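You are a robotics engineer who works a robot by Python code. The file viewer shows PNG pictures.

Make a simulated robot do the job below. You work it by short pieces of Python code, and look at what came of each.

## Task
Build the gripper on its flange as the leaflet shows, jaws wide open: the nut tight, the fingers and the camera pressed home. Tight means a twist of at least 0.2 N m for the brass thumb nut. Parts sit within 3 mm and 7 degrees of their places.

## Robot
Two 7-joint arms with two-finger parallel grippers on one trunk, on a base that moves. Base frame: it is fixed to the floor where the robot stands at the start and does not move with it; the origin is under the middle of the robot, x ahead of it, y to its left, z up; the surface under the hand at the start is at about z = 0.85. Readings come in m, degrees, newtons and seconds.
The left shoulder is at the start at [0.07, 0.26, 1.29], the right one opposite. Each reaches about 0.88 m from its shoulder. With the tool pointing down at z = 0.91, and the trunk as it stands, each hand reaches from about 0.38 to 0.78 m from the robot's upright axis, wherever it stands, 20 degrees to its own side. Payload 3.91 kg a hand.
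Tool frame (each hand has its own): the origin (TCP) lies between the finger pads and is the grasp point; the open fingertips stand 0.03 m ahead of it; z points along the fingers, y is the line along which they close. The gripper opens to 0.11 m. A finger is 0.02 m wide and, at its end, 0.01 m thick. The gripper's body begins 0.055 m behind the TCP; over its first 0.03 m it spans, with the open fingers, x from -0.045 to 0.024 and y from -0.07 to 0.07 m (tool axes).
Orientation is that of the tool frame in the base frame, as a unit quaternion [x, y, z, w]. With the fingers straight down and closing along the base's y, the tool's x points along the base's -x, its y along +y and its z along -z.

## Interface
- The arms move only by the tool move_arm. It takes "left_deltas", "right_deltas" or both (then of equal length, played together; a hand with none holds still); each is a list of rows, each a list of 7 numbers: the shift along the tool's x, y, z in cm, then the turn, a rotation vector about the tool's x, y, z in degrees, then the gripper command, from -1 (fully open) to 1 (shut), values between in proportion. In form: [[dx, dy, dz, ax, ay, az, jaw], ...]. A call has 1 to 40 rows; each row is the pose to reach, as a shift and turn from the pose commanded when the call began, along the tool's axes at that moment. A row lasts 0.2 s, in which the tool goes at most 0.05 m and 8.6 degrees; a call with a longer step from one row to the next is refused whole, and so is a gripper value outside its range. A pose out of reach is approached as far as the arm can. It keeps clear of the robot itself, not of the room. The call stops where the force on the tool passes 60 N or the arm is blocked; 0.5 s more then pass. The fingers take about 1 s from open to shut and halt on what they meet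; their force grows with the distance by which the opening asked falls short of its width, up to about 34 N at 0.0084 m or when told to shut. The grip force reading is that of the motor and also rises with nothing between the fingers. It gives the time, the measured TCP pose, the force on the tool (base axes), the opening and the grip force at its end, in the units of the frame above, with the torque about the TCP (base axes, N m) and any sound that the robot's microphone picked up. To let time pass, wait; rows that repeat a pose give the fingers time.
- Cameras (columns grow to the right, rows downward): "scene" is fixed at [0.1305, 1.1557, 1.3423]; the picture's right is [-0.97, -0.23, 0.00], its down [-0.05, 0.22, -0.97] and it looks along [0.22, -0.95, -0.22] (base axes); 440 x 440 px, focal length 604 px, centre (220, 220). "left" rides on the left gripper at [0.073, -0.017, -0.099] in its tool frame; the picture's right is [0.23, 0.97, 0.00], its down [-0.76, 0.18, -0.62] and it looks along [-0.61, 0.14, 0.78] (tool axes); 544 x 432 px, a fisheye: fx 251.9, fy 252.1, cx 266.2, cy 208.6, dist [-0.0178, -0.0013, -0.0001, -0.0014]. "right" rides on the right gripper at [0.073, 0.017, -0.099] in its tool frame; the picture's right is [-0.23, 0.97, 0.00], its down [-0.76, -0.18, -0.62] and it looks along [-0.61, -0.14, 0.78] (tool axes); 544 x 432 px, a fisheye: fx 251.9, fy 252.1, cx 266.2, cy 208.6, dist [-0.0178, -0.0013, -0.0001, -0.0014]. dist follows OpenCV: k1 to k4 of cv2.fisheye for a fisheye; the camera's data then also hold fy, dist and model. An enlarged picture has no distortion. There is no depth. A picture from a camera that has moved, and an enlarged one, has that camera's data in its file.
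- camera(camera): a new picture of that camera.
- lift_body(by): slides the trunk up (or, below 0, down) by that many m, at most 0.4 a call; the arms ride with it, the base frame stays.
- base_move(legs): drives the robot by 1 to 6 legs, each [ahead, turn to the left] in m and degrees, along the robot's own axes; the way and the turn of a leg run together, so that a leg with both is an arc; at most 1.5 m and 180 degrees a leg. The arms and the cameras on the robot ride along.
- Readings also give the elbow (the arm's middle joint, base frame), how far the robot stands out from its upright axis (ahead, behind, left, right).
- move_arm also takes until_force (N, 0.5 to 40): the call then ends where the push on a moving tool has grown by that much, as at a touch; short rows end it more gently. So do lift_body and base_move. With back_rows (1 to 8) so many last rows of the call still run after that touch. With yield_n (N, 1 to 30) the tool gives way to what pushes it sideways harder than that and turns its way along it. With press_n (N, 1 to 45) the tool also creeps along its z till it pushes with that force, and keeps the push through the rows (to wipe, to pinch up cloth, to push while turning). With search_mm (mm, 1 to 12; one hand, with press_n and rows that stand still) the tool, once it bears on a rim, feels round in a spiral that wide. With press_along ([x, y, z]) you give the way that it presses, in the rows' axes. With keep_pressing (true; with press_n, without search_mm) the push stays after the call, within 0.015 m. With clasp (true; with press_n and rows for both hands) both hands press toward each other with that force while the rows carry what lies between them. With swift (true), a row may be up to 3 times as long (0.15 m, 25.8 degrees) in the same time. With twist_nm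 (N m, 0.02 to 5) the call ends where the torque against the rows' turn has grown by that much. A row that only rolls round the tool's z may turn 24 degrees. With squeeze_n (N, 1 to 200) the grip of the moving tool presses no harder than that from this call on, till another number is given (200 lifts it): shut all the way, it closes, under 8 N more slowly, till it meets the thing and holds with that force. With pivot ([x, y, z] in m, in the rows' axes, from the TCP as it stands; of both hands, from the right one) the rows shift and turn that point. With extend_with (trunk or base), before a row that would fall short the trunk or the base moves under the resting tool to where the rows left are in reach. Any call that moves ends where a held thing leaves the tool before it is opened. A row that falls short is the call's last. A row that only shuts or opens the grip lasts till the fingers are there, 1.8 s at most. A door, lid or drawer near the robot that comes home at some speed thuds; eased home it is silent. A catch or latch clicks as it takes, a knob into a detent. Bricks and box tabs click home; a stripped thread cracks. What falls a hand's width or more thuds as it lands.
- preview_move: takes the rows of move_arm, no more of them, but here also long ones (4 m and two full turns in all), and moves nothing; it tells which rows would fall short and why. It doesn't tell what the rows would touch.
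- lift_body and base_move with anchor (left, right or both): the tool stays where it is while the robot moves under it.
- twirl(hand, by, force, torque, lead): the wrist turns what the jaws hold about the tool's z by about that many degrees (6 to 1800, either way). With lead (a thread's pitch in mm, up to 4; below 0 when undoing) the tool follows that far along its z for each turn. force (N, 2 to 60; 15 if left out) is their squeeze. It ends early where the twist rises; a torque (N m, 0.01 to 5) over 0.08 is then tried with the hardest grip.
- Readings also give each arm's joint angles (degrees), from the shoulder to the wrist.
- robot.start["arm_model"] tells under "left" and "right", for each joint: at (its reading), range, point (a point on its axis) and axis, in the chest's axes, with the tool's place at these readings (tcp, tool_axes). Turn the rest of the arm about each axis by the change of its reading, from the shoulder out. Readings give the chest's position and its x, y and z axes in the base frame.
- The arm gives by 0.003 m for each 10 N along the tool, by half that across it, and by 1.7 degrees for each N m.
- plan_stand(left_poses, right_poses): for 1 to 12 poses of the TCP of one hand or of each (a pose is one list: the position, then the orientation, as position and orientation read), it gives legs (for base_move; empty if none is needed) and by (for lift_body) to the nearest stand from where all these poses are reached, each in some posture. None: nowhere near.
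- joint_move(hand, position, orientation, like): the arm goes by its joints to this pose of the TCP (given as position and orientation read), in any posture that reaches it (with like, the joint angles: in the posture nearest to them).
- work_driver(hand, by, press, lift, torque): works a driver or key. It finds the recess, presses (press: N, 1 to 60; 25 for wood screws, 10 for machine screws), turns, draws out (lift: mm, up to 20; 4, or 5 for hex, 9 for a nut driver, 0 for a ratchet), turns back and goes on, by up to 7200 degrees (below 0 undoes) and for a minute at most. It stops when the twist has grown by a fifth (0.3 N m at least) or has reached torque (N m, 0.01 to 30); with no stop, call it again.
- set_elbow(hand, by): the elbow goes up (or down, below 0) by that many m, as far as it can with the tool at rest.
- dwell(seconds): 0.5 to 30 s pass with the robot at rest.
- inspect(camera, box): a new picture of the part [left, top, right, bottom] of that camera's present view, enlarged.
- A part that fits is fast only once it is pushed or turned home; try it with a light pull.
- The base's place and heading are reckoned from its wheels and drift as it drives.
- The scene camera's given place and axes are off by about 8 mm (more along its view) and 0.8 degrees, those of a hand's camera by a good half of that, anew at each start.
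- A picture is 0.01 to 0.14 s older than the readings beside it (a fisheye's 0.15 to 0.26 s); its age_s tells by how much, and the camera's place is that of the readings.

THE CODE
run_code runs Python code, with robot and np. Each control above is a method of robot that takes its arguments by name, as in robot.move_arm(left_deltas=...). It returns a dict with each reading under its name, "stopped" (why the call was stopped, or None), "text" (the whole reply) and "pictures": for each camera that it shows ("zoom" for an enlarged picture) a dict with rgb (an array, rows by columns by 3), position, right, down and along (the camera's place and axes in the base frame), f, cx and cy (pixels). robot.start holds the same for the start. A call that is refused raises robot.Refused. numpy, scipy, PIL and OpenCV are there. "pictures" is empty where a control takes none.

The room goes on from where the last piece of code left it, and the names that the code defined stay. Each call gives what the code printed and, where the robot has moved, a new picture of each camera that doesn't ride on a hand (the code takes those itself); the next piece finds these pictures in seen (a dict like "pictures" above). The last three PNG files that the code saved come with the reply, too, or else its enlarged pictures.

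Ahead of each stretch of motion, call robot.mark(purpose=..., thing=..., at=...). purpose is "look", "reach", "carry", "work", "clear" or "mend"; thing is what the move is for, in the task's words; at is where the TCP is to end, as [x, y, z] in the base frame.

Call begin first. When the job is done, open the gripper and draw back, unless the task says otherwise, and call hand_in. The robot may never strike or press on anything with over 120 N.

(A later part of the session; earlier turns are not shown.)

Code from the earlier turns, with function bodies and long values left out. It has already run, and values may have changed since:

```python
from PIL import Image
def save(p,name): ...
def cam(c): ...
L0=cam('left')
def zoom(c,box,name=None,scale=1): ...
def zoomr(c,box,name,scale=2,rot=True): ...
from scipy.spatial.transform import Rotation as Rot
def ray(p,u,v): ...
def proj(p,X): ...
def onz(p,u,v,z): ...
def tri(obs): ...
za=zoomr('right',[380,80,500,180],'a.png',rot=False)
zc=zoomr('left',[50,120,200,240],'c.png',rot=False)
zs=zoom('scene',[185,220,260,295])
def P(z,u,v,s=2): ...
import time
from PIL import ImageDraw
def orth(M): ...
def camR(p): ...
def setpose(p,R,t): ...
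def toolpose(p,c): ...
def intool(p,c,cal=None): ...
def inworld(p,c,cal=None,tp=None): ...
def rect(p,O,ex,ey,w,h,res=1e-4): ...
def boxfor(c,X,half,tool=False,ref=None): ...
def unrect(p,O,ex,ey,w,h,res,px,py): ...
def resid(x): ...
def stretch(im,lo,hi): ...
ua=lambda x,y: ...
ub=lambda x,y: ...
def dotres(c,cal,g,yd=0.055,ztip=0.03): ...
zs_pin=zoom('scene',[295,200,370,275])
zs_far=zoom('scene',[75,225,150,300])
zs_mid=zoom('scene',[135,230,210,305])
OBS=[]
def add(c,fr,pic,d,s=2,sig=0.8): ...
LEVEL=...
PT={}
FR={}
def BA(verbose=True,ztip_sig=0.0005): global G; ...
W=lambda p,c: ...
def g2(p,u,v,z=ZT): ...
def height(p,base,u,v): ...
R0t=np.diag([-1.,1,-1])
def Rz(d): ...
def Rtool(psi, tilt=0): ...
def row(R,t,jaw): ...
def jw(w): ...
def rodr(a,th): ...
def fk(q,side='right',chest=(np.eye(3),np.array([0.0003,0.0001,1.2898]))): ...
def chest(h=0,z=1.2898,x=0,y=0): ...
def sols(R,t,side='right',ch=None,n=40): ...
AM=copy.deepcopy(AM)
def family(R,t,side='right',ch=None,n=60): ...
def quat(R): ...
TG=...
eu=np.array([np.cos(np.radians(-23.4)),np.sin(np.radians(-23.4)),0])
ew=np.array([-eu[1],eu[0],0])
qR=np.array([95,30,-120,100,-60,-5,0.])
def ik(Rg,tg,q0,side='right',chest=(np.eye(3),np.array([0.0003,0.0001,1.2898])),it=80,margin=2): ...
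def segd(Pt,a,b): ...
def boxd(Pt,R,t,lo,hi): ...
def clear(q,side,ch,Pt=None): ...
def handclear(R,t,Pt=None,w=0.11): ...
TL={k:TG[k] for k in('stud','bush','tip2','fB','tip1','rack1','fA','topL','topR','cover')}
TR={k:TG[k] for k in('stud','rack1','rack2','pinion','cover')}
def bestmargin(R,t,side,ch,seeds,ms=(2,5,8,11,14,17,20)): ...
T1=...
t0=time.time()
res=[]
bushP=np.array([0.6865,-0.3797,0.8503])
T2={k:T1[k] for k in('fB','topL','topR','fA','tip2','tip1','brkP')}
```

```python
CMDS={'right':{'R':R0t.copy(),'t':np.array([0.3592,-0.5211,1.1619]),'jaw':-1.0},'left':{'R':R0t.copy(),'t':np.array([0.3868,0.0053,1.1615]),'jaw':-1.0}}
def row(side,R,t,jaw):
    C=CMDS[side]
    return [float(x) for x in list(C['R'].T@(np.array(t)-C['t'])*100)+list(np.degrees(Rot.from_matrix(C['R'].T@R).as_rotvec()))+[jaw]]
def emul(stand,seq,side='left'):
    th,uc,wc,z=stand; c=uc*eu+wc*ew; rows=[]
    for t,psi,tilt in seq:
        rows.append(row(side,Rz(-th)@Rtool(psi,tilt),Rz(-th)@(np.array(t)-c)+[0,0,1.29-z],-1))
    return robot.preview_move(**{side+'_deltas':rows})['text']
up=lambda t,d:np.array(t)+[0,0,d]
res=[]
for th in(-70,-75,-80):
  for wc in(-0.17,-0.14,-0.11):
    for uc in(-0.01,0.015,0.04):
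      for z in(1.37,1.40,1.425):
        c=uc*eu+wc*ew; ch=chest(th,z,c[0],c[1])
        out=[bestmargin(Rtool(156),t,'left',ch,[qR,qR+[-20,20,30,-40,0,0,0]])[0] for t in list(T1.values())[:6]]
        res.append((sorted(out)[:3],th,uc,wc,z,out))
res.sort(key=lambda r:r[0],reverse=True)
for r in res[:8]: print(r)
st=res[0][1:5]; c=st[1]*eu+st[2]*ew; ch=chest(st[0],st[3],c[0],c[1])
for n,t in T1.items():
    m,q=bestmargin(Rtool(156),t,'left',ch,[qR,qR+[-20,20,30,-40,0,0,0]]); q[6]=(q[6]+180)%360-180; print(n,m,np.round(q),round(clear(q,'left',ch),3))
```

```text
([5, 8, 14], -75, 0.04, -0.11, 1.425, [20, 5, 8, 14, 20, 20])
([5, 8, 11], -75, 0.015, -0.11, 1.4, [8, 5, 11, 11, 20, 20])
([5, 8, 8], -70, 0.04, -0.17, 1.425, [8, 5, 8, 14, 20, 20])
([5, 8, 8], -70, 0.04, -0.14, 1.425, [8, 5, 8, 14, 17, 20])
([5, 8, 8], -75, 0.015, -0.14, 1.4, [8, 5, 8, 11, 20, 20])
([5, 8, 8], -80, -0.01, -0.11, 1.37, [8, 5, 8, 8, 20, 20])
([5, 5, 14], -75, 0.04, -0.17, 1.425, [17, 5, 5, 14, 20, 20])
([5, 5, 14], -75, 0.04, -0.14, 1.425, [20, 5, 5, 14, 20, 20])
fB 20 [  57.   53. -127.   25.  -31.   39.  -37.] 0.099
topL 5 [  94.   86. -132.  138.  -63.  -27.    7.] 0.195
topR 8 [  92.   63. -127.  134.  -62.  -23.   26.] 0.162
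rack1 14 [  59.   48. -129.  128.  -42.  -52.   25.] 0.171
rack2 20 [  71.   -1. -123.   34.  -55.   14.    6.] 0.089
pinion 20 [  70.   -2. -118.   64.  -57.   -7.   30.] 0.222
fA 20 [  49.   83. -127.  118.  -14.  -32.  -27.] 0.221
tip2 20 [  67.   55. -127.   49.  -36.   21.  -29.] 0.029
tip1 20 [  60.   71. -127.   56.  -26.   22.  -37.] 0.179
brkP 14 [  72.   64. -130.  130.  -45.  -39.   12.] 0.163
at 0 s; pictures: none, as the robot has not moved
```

```python
ch0=chest(0)
for z in(1.29,1.26):
  for psi,tilt in[(272,25),(276,25),(280,25),(284,25),(276,28),(280,22),(284,22),(284,18)]:
    R=Rtool(psi,tilt); t=bushP+[0,0,0.005]-0.03*R[:,2]
    m,q=bestmargin(R,t,'right',chest(0,z),[qR])
    if m>0: q[6]=(q[6]+180)%360-180
    print(z,psi,tilt,m,None if m<0 else (np.round(q),round(clear(q,'right',chest(0,z)),3)),round(handclear(R,t,w=0.03),3))
q0=np.array(AM['right']['at'])
for t,psi,tilt in[([0.52,-0.29,1.10],280,20),([0.56,-0.28,1.08],280,25),([0.45,-0.3,1.14],280,10)]:
    m,q=bestmargin(Rtool(psi,tilt),t,'right',ch0,[qR]); q[6]=(q[6]+180)%360-180; print(t,m,np.round(q))
    for s in np.linspace(0,1,9):
        qq=q0+s*(q-q0); R,tt,P,_=fk(qq); print('   ',tt,R[:,2],P[3],round(clear(qq,'right',ch0),3),round(handclear(R,tt),3))
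```

```text
1.29 272 25 -1 None 0.037
1.29 276 25 -1 None 0.033
1.29 280 25 11 (array([  79.,    4., -136.,   21.,  -67.,   14., -161.]), np.float64(0.073)) 0.029
1.29 284 25 17 (array([  81.,    8., -130.,   31.,  -67.,    5., -163.]), np.float64(0.069)) 0.026
1.29 276 28 -1 None 0.037
1.29 280 22 14 (array([  79.,    5., -133.,   18.,  -67.,   15., -165.]), np.float64(0.068)) 0.025
1.29 284 22 17 (array([  82.,    9., -130.,   30.,  -66.,    9., -164.]), np.float64(0.065)) 0.021
1.29 284 18 17 (array([  82.,   10., -130.,   29.,  -65.,   13., -166.]), np.float64(0.053)) 0.016
1.26 272 25 -1 None 0.037
1.26 276 25 11 (array([  81.,    3., -136.,   18.,  -72.,   16., -161.]), np.float64(0.076)) 0.033
1.26 280 25 14 (array([  85.,    8., -133.,   32.,  -69.,    9., -158.]), np.float64(0.073)) 0.029
1.26 284 25 14 (array([  87.,   10., -133.,   40.,  -67.,    7., -158.]), np.float64(0.069)) 0.026
1.26 276 28 5 (array([  82.,    2., -142.,   22.,  -70.,   17., -156.]), np.float64(0.08)) 0.037
1.26 280 22 14 (array([  85.,    9., -133.,   33.,  -68.,   12., -159.]), np.float64(0.068)) 0.025
1.26 284 22 14 (array([  87.,   11., -133.,   39.,  -66.,   10., -159.]), np.float64(0.065)) 0.021
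1.26 284 18 17 (array([  87.,   13., -130.,   37.,  -66.,   12., -163.]), np.float64(0.053)) 0.016
[0.52, -0.29, 1.1] 11 [ 123.   20. -134.  108.  -71.   14. -113.]
    [ 0.359 -0.521  1.162] [-0.  0. -1.] [ 0.135 -0.55   1.526] 0.227 0.177
    [ 0.327 -0.543  1.112] [ 0.071  0.187 -0.98 ] [ 0.076 -0.604  1.451] 0.218 0.148
    [ 0.325 -0.511  1.047] [ 0.097  0.384 -0.918] [ 0.065 -0.633  1.359] 0.188 0.114
    [ 0.349 -0.44   0.997] [ 0.052  0.541 -0.839] [ 0.105 -0.638  1.277] 0.154 0.094
    [ 0.382 -0.355  0.975] [-0.059  0.606 -0.794] [ 0.182 -0.618  1.232] 0.133 0.074
    [ 0.409 -0.283  0.976] [-0.18   0.54  -0.822] [ 0.272 -0.577  1.235] 0.129 0.059
    [ 0.435 -0.246  0.991] [-0.227  0.337 -0.914] [ 0.349 -0.518  1.286] 0.146 0.106
    [ 0.472 -0.25   1.025] [-0.141  0.024 -0.99 ] [ 0.39  -0.446  1.373] 0.164 0.106
    [ 0.52 -0.29  1.1 ] [ 0.059 -0.337 -0.94 ] [ 0.385 -0.367  1.473] 0.174 0.115
[0.56, -0.28, 1.08] 11 [ 118.   13. -136.   97.  -73.   13. -116.]
    [ 0.359 -0.521  1.162] [-0.  0. -1.] [ 0.135 -0.55   1.526] 0.227 0.177
    [ 0.328 -0.548  1.106] [ 0.068  0.191 -0.979] [ 0.078 -0.606  1.446] 0.211 0.143
    [ 0.326 -0.518  1.033] [ 0.085  0.391 -0.917] [ 0.071 -0.635  1.348] 0.176 0.103
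    [ 0.352 -0.445  0.973] [ 0.027  0.546 -0.837] [ 0.116 -0.636  1.263] 0.136 0.077
    [ 0.386 -0.357  0.944] [-0.098  0.602 -0.793] [ 0.197 -0.61   1.214] 0.109 0.052
    [ 0.417 -0.282  0.939] [-0.228  0.518 -0.824] [ 0.29  -0.56   1.215] 0.101 0.033
    [ 0.449 -0.242  0.953] [-0.272  0.29  -0.918] [ 0.37  -0.492  1.265] 0.122 0.086
    [ 0.497 -0.246  0.992] [-0.163 -0.046 -0.986] [ 0.413 -0.411  1.35 ] 0.144 0.096
    [ 0.56 -0.28  1.08] [ 0.073 -0.416 -0.906] [ 0.41  -0.323  1.447] 0.159 0.11
[0.45, -0.3, 1.14] 14 [ 132.   33. -129.  124.  -70.   18. -109.]
    [ 0.359 -0.521  1.162] [-0.  0. -1.] [ 0.135 -0.55   1.526] 0.227 0.177
    [ 0.324 -0.535  1.125] [ 0.075  0.177 -0.981] [ 0.071 -0.599  1.461] 0.229 0.158
    [ 0.32  -0.503  1.075] [ 0.115  0.369 -0.922] [ 0.053 -0.629  1.378] 0.211 0.135
    [ 0.341 -0.438  1.039] [ 0.091  0.529 -0.844] [ 0.084 -0.639  1.304] 0.187 0.125
    [ 0.368 -0.362  1.028] [ 0.004  0.608 -0.794] [ 0.15  -0.63   1.261] 0.173 0.113
    [ 0.39  -0.297  1.036] [-0.103  0.575 -0.812] [ 0.23  -0.603  1.264] 0.175 0.105
    [ 0.406 -0.261  1.055] [-0.159  0.418 -0.894] [ 0.3   -0.561  1.313] 0.19 0.145
    [ 0.426 -0.262  1.085] [-0.112  0.155 -0.982] [ 0.337 -0.507  1.397] 0.209 0.145
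    [ 0.45 -0.3   1.14] [ 0.03  -0.171 -0.985] [ 0.33  -0.445  1.496] 0.224 0.151
at 0 s; pictures: none, as the robot has not moved
```

```python
def show(r,side='right'):
    print('stopped:',r['stopped'],'| clock',r.get('clock'))
    for k in('position','orientation','contact_force','ft_torque','gripper_width','finger_force','joint angles'):
        print(' ',k,r.get(side+'_'+k),end=';')
    print('\n  chest',r.get('chest position'))
    extra={k:v for k,v in r.items() if k not in robot.start and k!='pictures'}
    if extra: print('  extra',extra)
tJ=np.array([0.47,-0.29,1.14]);RJ=Rtool(255,12)
m,qJ=bestmargin(RJ,tJ,'right',ch0,[qR]); qJ[6]=(qJ[6]+180)%360-180; print(m,qJ)
robot.mark(purpose='reach',thing='bush',at=[0.684,-0.368,0.883])
try:
    r=robot.joint_move(hand='right',position=list(tJ),orientation=quat(RJ),like=[float(x) for x in qJ]); show(r); print(r['text'])
    CMDS['right'].update(R=RJ,t=tJ)
    R1=cam('right'); save(R1,'a.png'); print(toolpose(R1,'right'))
except robot.Refused as e: print('refused',e)
```

```text
14 [ 130.303   27.181 -131.282  115.429  -69.974   24.468  -88.21 ]
stopped: None | clock 5.3
  position [0.4704, -0.2907, 1.1399];  orientation [0.789, 0.605, -0.084, 0.061];  contact_force [0.8, 1.2, 0.3];  ft_torque [0.02, 0.0, 0.04];  gripper_width 0.11;  finger_force 0.0;  joint angles [128.7, 28.3, -128.4, 115.1, -72.8, 24.1, -88.6];
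  chest [0.0005, 0.0003, 1.2897]
clock: 5.3
left_position: [0.3869, 0.0047, 1.1611]
left_orientation: [0.0, 1.0, 0.001, -0.001]
left_contact_force: [0.6, -0.1, -1.0]
left_ft_torque: [0.01, 0.01, 0.01]
left_gripper_width: 0.1098
left_finger_force: 0.0
left_joint angles: [112.4, 2.1, -87.1, 114.5, -83.7, 21.8, -155.8]
left_elbow: [0.4208, 0.2419, 1.4347]
right_position: [0.4704, -0.2907, 1.1399]
right_orientation: [0.789, 0.605, -0.084, 0.061]
right_contact_force: [0.8, 1.2, 0.3]
right_ft_torque: [0.02, 0.0, 0.04]
right_gripper_width: 0.11
right_finger_force: 0.0
right_joint angles: [128.7, 28.3, -128.4, 115.1, -72.8, 24.1, -88.6]
right_elbow: [0.3516, -0.4201, 1.4939]
trunk travel left (down, up): [-0.8, 0.14]
robot x, y, heading: [-0.0038, -0.0022, -0.3]
stands out: [0.545, 0.284, 0.323, 0.496]
chest position: [0.0005, 0.0003, 1.2897]
chest axes: [[1.0, 0.0, -0.0003], [0.0, 1.0, 0.0001], [0.0003, -0.0001, 1.0]]
(array([[ 0.254,  0.965, -0.058],
       [ 0.945, -0.261, -0.198],
       [-0.207, -0.005, -0.978]]), array([ 0.471, -0.289,  1.139]))
at 5 s; pictures: scene, a.png
```

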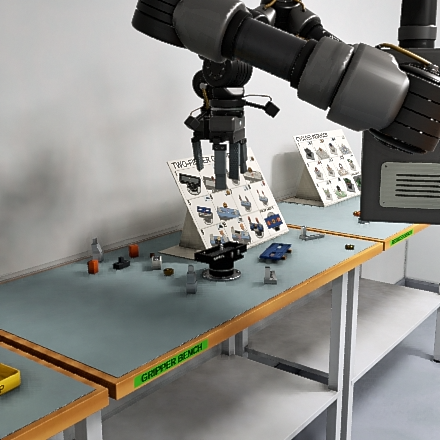

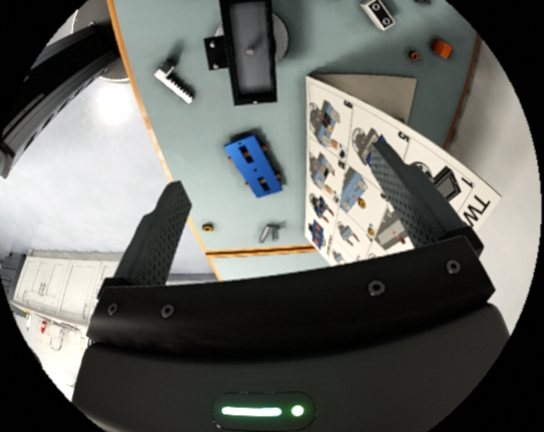

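```python
np.set_printoptions(precision=4,suppress=True,linewidth=170)
def cmp(r,p,side='right'):
    Rp,tp=toolpose(p,side); C=CMDS[side]
    chh=(orth(np.array(r['chest axes']).T),np.array(r['chest position']))
    Rf,tf,_,_=fk(r[side+'_joint angles'],side,chh); Rr=Rot.from_quat(r[side+'_orientation']).as_matrix()
    for n,R,t in(('read',Rr,r[side+'_position']),('pic',Rp,tp),('fk',Rf,tf)):
        print(n,'dt mm',np.round((np.array(t)-C['t'])*1000,2),'dR deg',np.round(np.degrees(Rot.from_matrix(R@C['R'].T).as_rotvec()),2))
cmp(r,R1); print({k:v for k,v in R1.items() if k!='rgb'})
L1=cam('left'); print(L1['position'],L0['position'],L1['along'],L0['along'])
h1=zoomr('right',[190,0,305,115],'a.png',rot=False)
b1=zoomr('right',[355,0,465,110],'b.png',rot=False)
c1=zoomr('right',[190,120,320,250],'c.png',rot=False)
```

```text
read dt mm [ 0.4 -0.7 -0.1] dR deg [ 0.16  0.28 -0.07]
pic dt mm [ 1.07  0.53 -0.95] dR deg [ 0.13  0.25 -0.11]
fk dt mm [ 0.26  0.56 -0.36] dR deg [ 0.14  0.19 -0.16]
{'position': array([ 0.5119, -0.2057,  1.2204]), 'right': array([ 0.8824, -0.4686,  0.0432]), 'down': array([-0.3294, -0.5498,  0.7676]), 'along': array([-0.3359, -0.6916, -0.6395]), 'f': 251.9, 'cx': 266.2, 'cy': 208.6, 'fy': 252.1, 'dist': array([-0.0178, -0.0013, -0.0001, -0.0014]), 'model': 'fisheye', 'age_s': 0.182}
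[ 0.3148 -0.0121  1.2598] [ 0.3144 -0.012   1.2599] [ 0.6058  0.1408 -0.7831] [ 0.606   0.1407 -0.7829]
at 5 s; pictures: a.png, b.png, c.png
```

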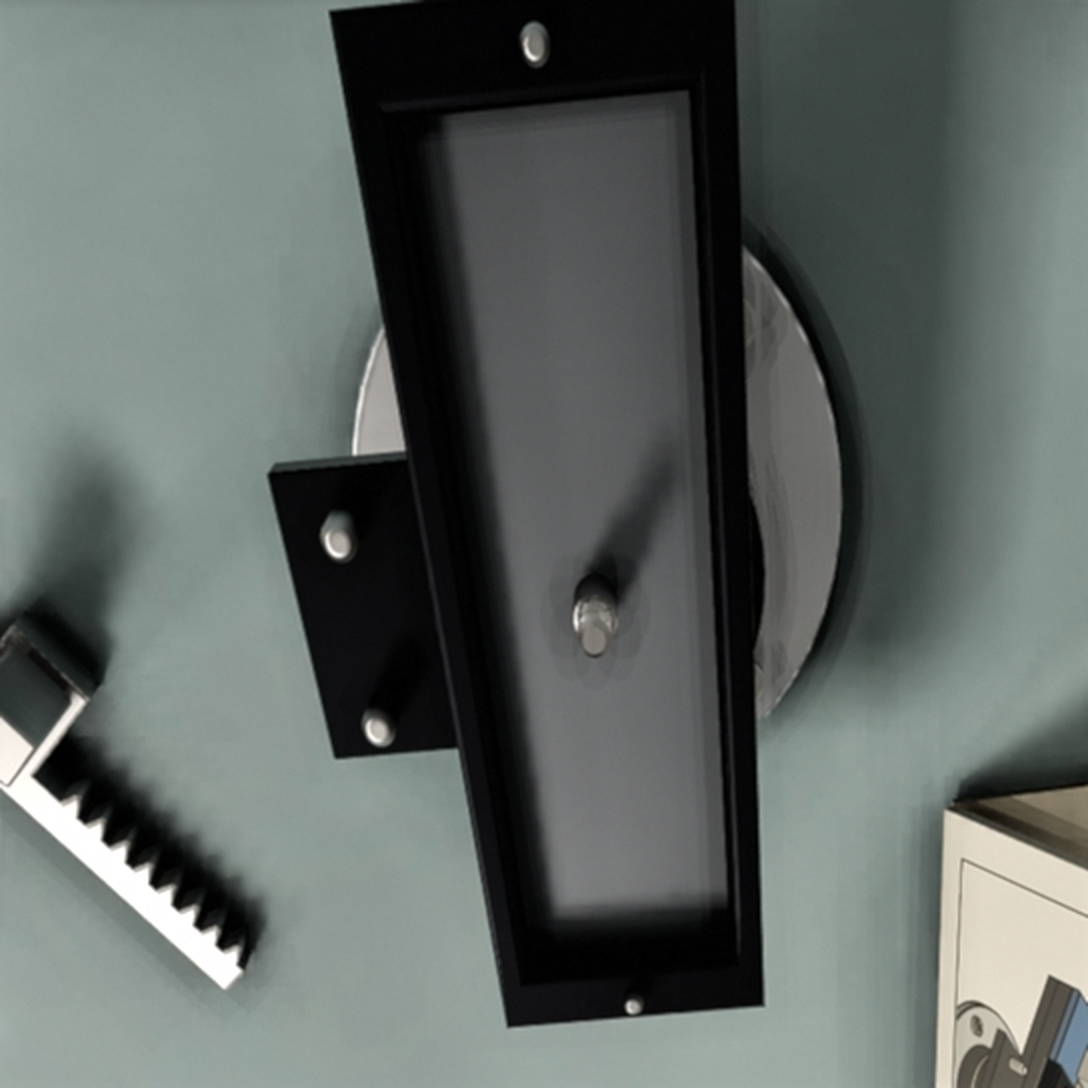

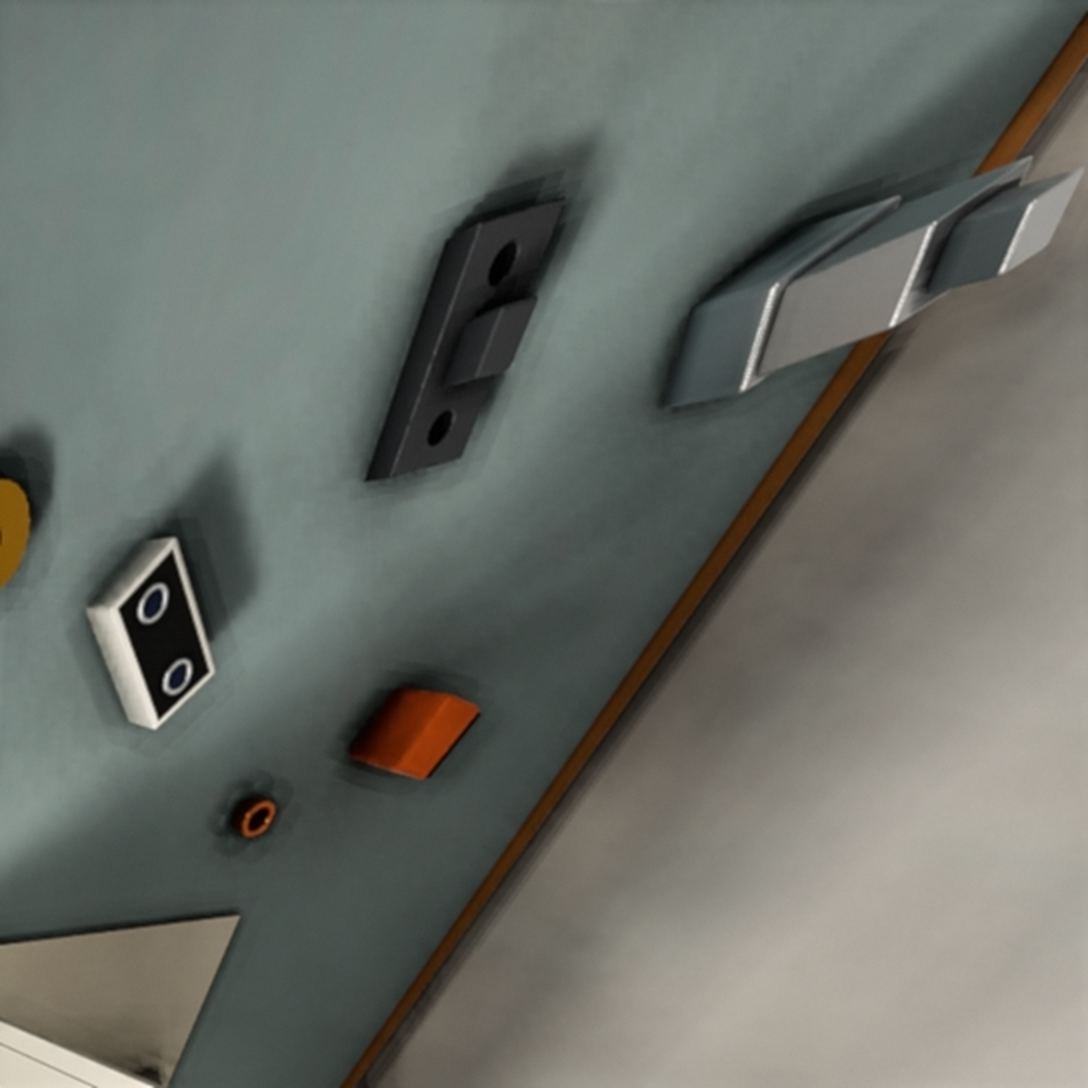

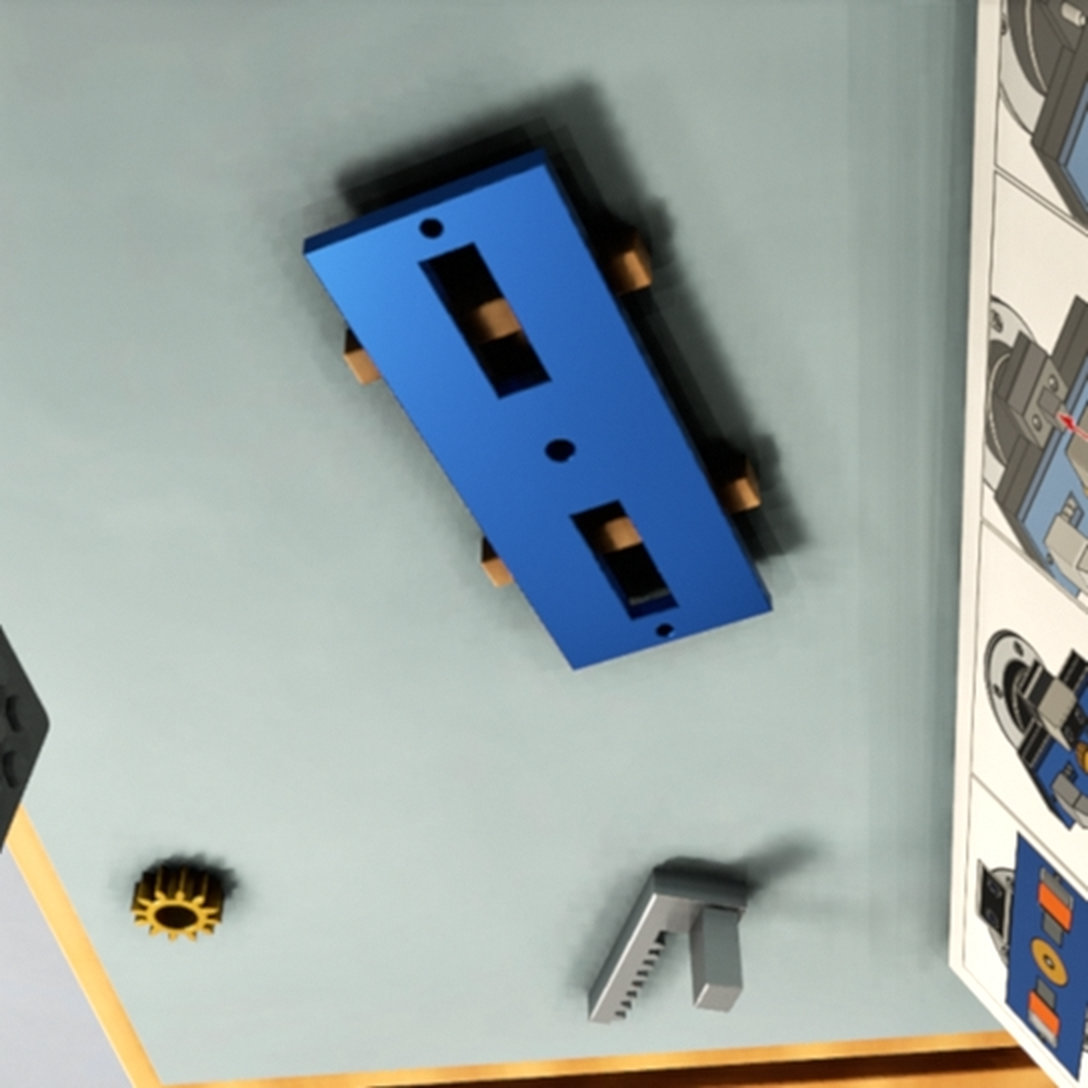

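```python
add('right','r1',h1,dict(stud=(593,640),pinL=(535,46),pinR=(633,1007),cpL=(338,544),cpR=(379,731),cFL=(331,12),cFR=(508,1026),cBR=(764,1005),r1b=(226,989)),sig=1.0)
add('right','right0',za,dict(cBR=(104,739)),sig=1.5)
add('scene','scene0',zs,dict(cBR=(518,247)),sig=1.2)
LEVEL[3].append('cBR')
add('right','r1',b1,dict(bush=(258,818),lens1=(153,604),lens2=(177,677),bh1=(503,263),bh2=(441,428)))
add('scene','scene0',zs_mid,dict(lens1=(253,344),lens2=(256,312)))
add('scene','scene0',zs_far,dict(bh1=(503,453),bh2=(586,422)))
add('left','left0',zc,dict(lens2=(538,650)))
add('right','r1',c1,dict(vFR=(574,669),vFL=(305,255),vBL=(546,163),vBR=(772,609),vhR=(665,630),vhC=(560,450),vhL=(431,228),r2p=(717,997),r2a=(654,893),pinion=(176,917)))
add('scene','scene0',zs_pin,dict(pinion=(641,533)))
LEVEL+= [['lens1','lens2'],['bh1','bh2']]
BA()
for n in PT: print(n,PT[n])
print(FR['r1'][1]-CMDS['right']['t'])
ctr=(PT['pinL']+PT['pinR'])/2; ea=PT['pinL']-PT['pinR']; print(np.linalg.norm(ea)); ea[2]=0; ea/=np.linalg.norm(ea); eb=np.array([ea[1],-ea[0],0]); ez=np.array([0,0,1.])
print(ctr,np.degrees(np.arctan2(ea[0],ea[1])))
def grid(im,w,h,res,step=0.005,lab=0.01,gain=None):
    if gain: im=np.clip((im/255.)**gain*255,0,255).astype(np.uint8)
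    I=Image.fromarray(im);d=ImageDraw.Draw(I)
    for k in range(-int(w/2/step),int(w/2/step)+1):
        x=(k*step+w/2)/res; big=abs(k*step/lab-round(k*step/lab))<1e-6
        d.line([x,0,x,12 if big else 6],fill='yellow'); d.line([x,I.height-(12 if big else 6),x,I.height],fill='yellow')
        if big: d.text((x+2,12),'%g'%round(k*step*1000,1),fill='yellow')
    for k in range(-int(h/2/step),int(h/2/step)+1):
        y=(k*step+h/2)/res; big=abs(k*step/lab-round(k*step/lab))<1e-6
        d.line([0,y,12 if big else 6,y],fill='yellow'); d.line([I.width-(12 if big else 6),y,I.width,y],fill='yellow')
        if big: d.text((14,y-5),'%g'%round(k*step*1000,1),fill='yellow')
    return I
p=inworld(h1,'right',None,FR['r1'])
grid(rect(p,[ctr[0],ctr[1],PT['cFL'][2]],-ea,-eb,0.16,0.11,1e-4),0.16,0.11,1e-4,gain=0.4).save('a.png')
```

```text
right [-0.7207 -5.2226  6.2837  7.6936  1.4016 -0.6668] +- [0.3168 0.1932 0.6413 0.9991 1.1455 0.8242]
left [-0.5659 -0.2287 -1.2675  6.7336  9.3316 -1.5042] +- [0.3194 0.2028 0.6707 0.9992 1.5941 0.8862]
scene [  6.1674  -6.7469 -12.3602   4.2379  -0.6991   1.1109] +- [2.0244 2.8067 1.8832 0.9244 1.5708 1.235 ]
g [2.087  4.1775 4.5097] 0.055321240639831445 0.029846926129677116 rms 0.49595412984299614
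{'left0': array([ 0.75, -0.03,  0.28, -0.62, -0.5 ,  0.79]), 'r1': array([-0.53,  0.42, -0.32,  1.02,  0.07, -0.23]), 'right0': array([-0.15, -0.35,  0.07, -0.25,  0.33,  0.28])}
  big right0 cBR [-4.5778  0.2155]
bush [ 0.6872 -0.3794  0.8604]
cBL [ 0.5188 -0.2136  0.9194]
cFL [ 0.4684 -0.1912  0.9194]
cFR [ 0.4095 -0.3219  0.9194]
cpL [ 0.4316 -0.2381  0.9193]
cpR [ 0.4202 -0.2636  0.9193]
fAtop [ 0.5027 -0.1243  0.9153]
pinL [ 0.4917 -0.2068  0.9242]
pinR [ 0.4366 -0.3291  0.9242]
r1a [ 0.3191 -0.2292  0.8603]
r1b [ 0.3339 -0.3025  0.8603]
r1p [ 0.3422 -0.233   0.8899]
r2a [ 0.288  -0.6494  0.8604]
r2p [ 0.2971 -0.671   0.8898]
stud [ 0.4641 -0.2679  0.931 ]
vBL [ 0.3906 -0.4062  0.8656]
vBR [ 0.3748 -0.5488  0.8656]
vFL [ 0.3348 -0.4001  0.8655]
vFR [ 0.3196 -0.5426  0.8656]
vhC [ 0.3548 -0.4743  0.8657]
vhL [ 0.362  -0.4078  0.8656]
vhR [ 0.3477 -0.5412  0.8657]
bh1 [ 0.7399 -0.2614  0.863 ]
bh2 [ 0.7312 -0.2881  0.863 ]
cBR [ 0.4604 -0.3438  0.9194]
lens1 [ 0.6406 -0.2823  0.8751]
lens2 [ 0.6485 -0.3073  0.8751]
pinion [ 0.1552 -0.584   0.8611]
[ 0.0005  0.0009 -0.0013]
0.13411975041343832
[ 0.4642 -0.268   0.9242] 24.253239815754057
at 5 s; pictures: a.png
```

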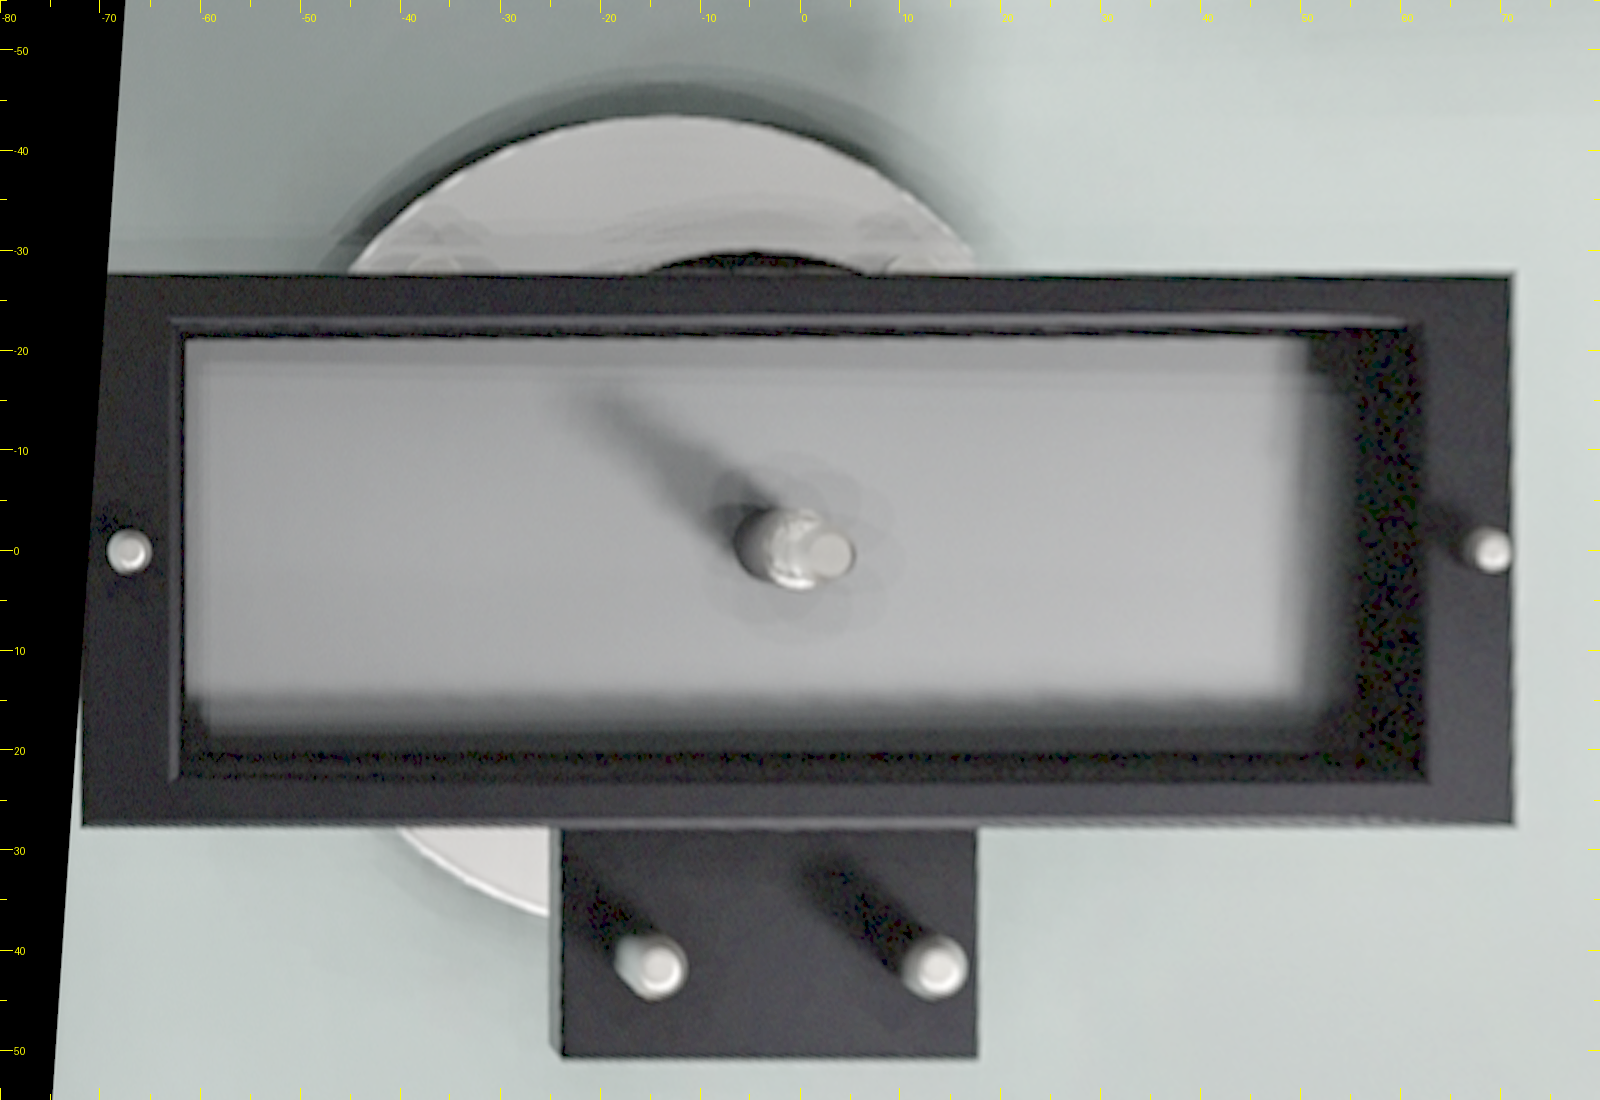

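```python
OBS[:]=[o for o in OBS if not(o[1]=='right0' and o[3]=='cBR')]; BA(False)
ST={'right':np.array([*tJ,255,12,0.11]),'left':np.array([0.3868,0.0053,1.1615,0,0,0.11])}  # x,y,z,psi,tilt,opening (commanded)
def mkpath(side,wps,v=0.035,w=7.0,blend=0.03,acc=3,jaw_rate=0.02):
    Wp=[ST[side].copy()]+[np.array(x,float) for x in wps]
    def cost(a,b): 
        return max(np.linalg.norm(b[:3]-a[:3])/v,np.hypot(b[3]-a[3],b[4]-a[4])/w,abs(b[5]-a[5])/jaw_rate,1e-6)
    D=[Wp[0][None]]; cur=Wp[0]
    for i in range(1,len(Wp)):
        if i<len(Wp)-1:
            a,b,c=Wp[i-1],Wp[i],Wp[i+1]
            la=np.linalg.norm(b[:3]-a[:3])+1e-9; lb=np.linalg.norm(c[:3]-b[:3])+1e-9
            bl=blend[i-1] if hasattr(blend,'__len__') else blend
            p0=b+(a-b)*min(0.5,bl/la); p2=b+(c-b)*min(0.5,bl/lb)
            s=np.linspace(0,1,30)[1:,None]
            D.append(cur+(p0-cur)*s); D.append((1-s)**2*p0+2*s*(1-s)*b+s**2*p2); cur=p2
        else:
            s=np.linspace(0,1,30)[1:,None]; D.append(cur+(Wp[i]-cur)*s)
    D=np.vstack(D); S=np.r_[0,np.cumsum([cost(D[i],D[i+1]) for i in range(len(D)-1)])]
    T=S[-1]; n=max(2,int(np.ceil(T+acc-1))) if T>acc else max(2,int(np.ceil(2*np.sqrt(T*acc)-0.5)))
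    k=np.arange(n); sp=np.minimum(1,np.minimum((k+1)/acc,(n-k)/(acc+0.5))); s=np.cumsum(sp)/sp.sum()*T
    return np.stack([np.interp(s,S,D[:,j]) for j in range(6)],1)
def rows_of(side,P): return [row(side,Rtool(p[3],p[4]),p[:3],float(np.clip(jw(p[5]),-1,1))) for p in P]
def setcmd(side,p): ST[side]=np.array(p,float); CMDS[side].update(R=Rtool(p[3],p[4]),t=np.array(p[:3],float))
def prev(side,P):
    rows=rows_of(side,P); 
    if len(rows)>40: rows=[rows[int(round(i))] for i in np.linspace(0,len(rows)-1,40)]
    return robot.preview_move(**{side+'_deltas':rows})['text']
LAST={}
def run(side,P,quiet=False,**kw):
    for i in range(0,len(P),40):
        Q=P[i:i+40]; r=robot.move_arm(**{side+'_deltas':rows_of(side,Q)},**kw); LAST[side]=r
        if r['stopped'] is None: setcmd(side,Q[-1])
        else:
            print('STOPPED',r['stopped']); setcmd(side,Q[-1]); break
    if not quiet: show(r,side)
    return r
bushP=np.array([*PT['bush'][:2],0.8503])
def bushpose(base,psi,tilt,h):
    R=Rtool(psi,tilt); return np.r_[np.array(base)+[0,0,h]-R@np.array([0.0055,0,0.03]),psi,tilt]
for psi,tilt in[(280,23),(283,23),(286,23)]:
    g=bushpose(bushP,psi,tilt,0.0033)
    P=mkpath('right',[[0.60,-0.28,1.0,psi-8,tilt,0.05],np.r_[g+[0,0,0.045,0,0],0.03],np.r_[g,0.03]],blend=0.04)
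    print(psi,tilt,g,len(P),prev('right',P),min(handclear(Rtool(p[3],p[4]),p[:3],w=p[5]) for p in P))
```

```text
280 23 [  0.6861  -0.373    0.8834 280.      23.    ] 13 every row is in reach 0.012746244671472125
283 23 [  0.6858  -0.373    0.8834 283.      23.    ] 13 every row is in reach 0.011154403798706684
286 23 [  0.6855  -0.3731   0.8834 286.      23.    ] 13 every row is in reach 0.009730318286383594
at 5 s; pictures: scene
```

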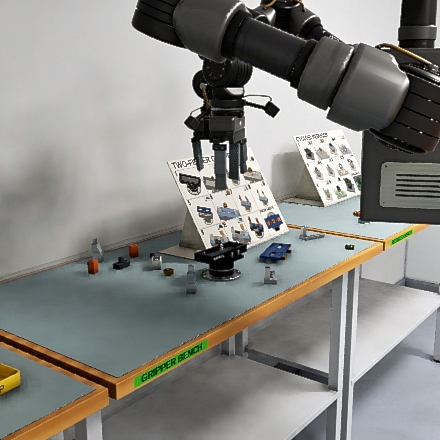

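```python
for psi,tilt in[(268,23),(272,23),(276,23)]:
    g=bushpose(bushP,psi,tilt,0.0033); R=Rtool(psi,tilt)
    hv=g.copy(); hv[:3]-=0.04*R[:,2]
    P=mkpath('right',[[0.62,-0.27,1.02,psi-4,tilt,0.05],np.r_[hv,0.026],np.r_[g,0.026]],blend=0.04)
    print(psi,tilt,len(P),prev('right',P),min(handclear(Rtool(p[3],p[4]),p[:3],w=p[5]) for p in P))
```

```text
268 23 13 right hand would fall short: row 11, 12, 13 (row 11: joint 3 at its end (1 is at the shoulder); short by 0.021 m and 0.0 degrees; another posture of the arm reaches the last pose; with extend_with the robot looks for a place from which the rows are in reach) 0.034359071612927346
272 23 13 right hand would fall short: row 12, 13 (row 12: joint 3 at its end (1 is at the shoulder); short by 0.021 m and 0.0 degrees; another posture of the arm reaches the last pose; with extend_with the robot looks for a place from which the rows are in reach) 0.03095839619164883
276 23 13 every row is in reach 0.02762646219386065
at 5 s; pictures: scene
```

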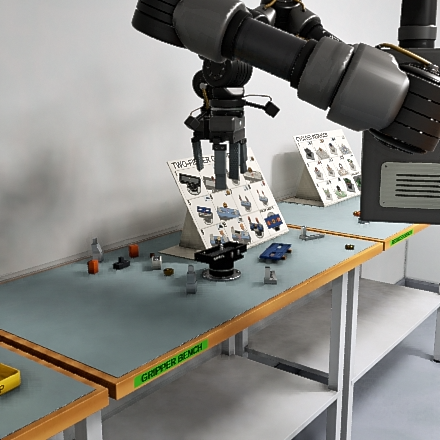

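```python
psi,tilt=280,23
g=bushpose(bushP,psi,tilt,0.0033); R=Rtool(psi,tilt)
hv=g.copy(); hv[:3]-=0.04*R[:,2]
P=mkpath('right',[[0.62,-0.27,1.02,psi-4,tilt,0.045],np.r_[hv,0.027]],blend=0.06,v=0.03)
print(len(P),prev('right',P),min(handclear(Rtool(p[3],p[4]),p[:3],w=p[5]) for p in P))
robot.mark(purpose='reach',thing='bush',at=[float(x) for x in g[:3]])
r=run('right',P)
R2=cam('right'); cmp(r,R2); save(R2,'a.png')
def look(side,X,half,name=None,scale=2,full=None,rot=False):
    full=full or cam(side); uv=proj(inworld(full,side),X)[0]
    W_,H_=(440,440) if side=='scene' else (544,432)
    u=np.clip(uv[0],half,W_-half);v=np.clip(uv[1],half,H_-half)
    z=robot.inspect(camera=side,box=[float(u-half),float(v-half),float(u+half),float(v+half)])['pictures']['zoom']
    if name:
        im=Image.fromarray(z['rgb']); im.resize((im.width*scale,im.height*scale),Image.LANCZOS).save(name)
    return z
z2=look('right',PT['bush']+[0,0,0.012],50,'b.png',full=R2)
print(proj(inworld(z2,'right'),PT['bush'])*2)
```

```text
14 every row is in reach 0.024003401138442213
stopped: None | clock 8.5
  position [0.6831, -0.358, 0.9205];  orientation [0.63, 0.751, -0.128, 0.15];  contact_force [-0.3, -0.8, 0.4];  ft_torque [-0.01, 0.0, -0.03];  gripper_width 0.027;  finger_force 0.1;  joint angles [88.5, 8.1, -138.4, 38.7, -66.3, 15.0, -152.5];
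  chest [0.0002, -0.0002, 1.2857]
  extra {"right joints allow a turn about the tool's z of": [360.0, -20.0]}
read dt mm [-0.33 -0.41  0.32] dR deg [ 0.22  0.23 -0.02]
pic dt mm [-1.16 -0.39 -0.12] dR deg [0.15 0.32 0.03]
fk dt mm [-0.12 -0.22 -0.48] dR deg [0.14 0.22 0.01]
[[514.2228 436.2781]]
at 9 s; pictures: scene, a.png, b.png
```

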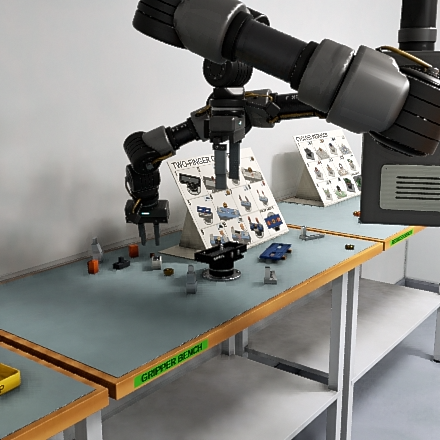

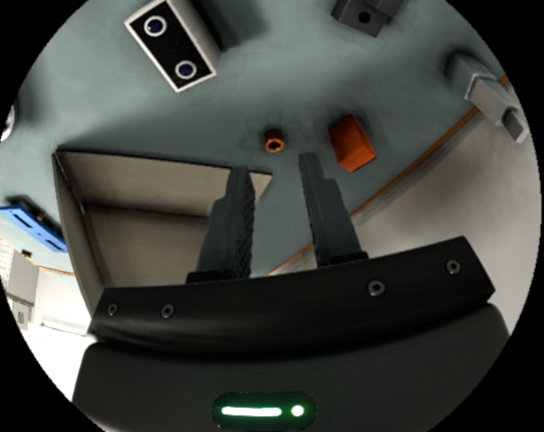

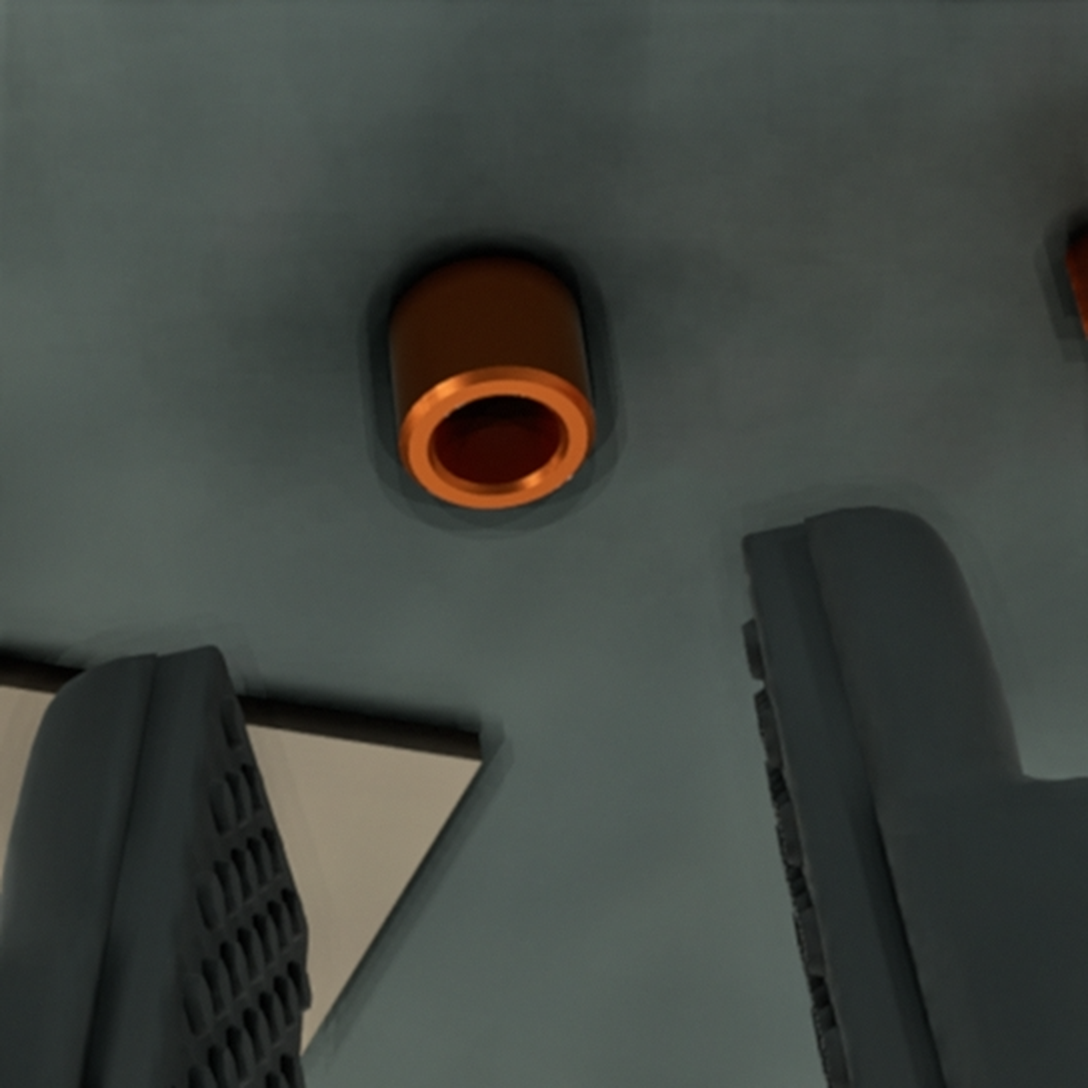

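```python
def fuse(r,p,side,usecmd=True):
    Rp,tp=toolpose(p,side); C=CMDS[side]
    chh=(orth(np.array(r['chest axes']).T),np.array(r['chest position']))
    Rf,tf,_,_=fk(r[side+'_joint angles'],side,chh); Rr=Rot.from_quat(r[side+'_orientation']).as_matrix()
    ts=[tp,tf,np.array(r[side+'_position'])];ws=[1/0.6**2,1/0.4**2,1/0.55**2]
    if usecmd: ts.append(C['t']);ws.append(1/0.45**2)
    return orth(Rp+Rf+Rr),np.average(ts,0,ws)
TP0={}
TP0['r2']=fuse(r,R2,'right')
p=inworld(z2,'right',None,TP0['r2'])
print(onz(p,497/2,441/2,0.8604),PT['bush'])
grid(rect(p,PT['bush'],[1,0,0],[0,-1,0],0.03,0.03,4e-5),0.03,0.03,4e-5,0.001,0.005).save('a.png')
z2cam=look('right',[0.644,-0.295,0.865],62,'b.png',full=R2)
z2tip=look('right',[0.738,-0.372,0.868],45,'c.png',full=R2)
z2fB=look('right',[0.812,-0.305,0.885],55,None,full=R2)
```

```text
[ 0.6871 -0.3795  0.8604] [ 0.6873 -0.3795  0.8602]
at 9 s; pictures: a.png, b.png, c.png
```

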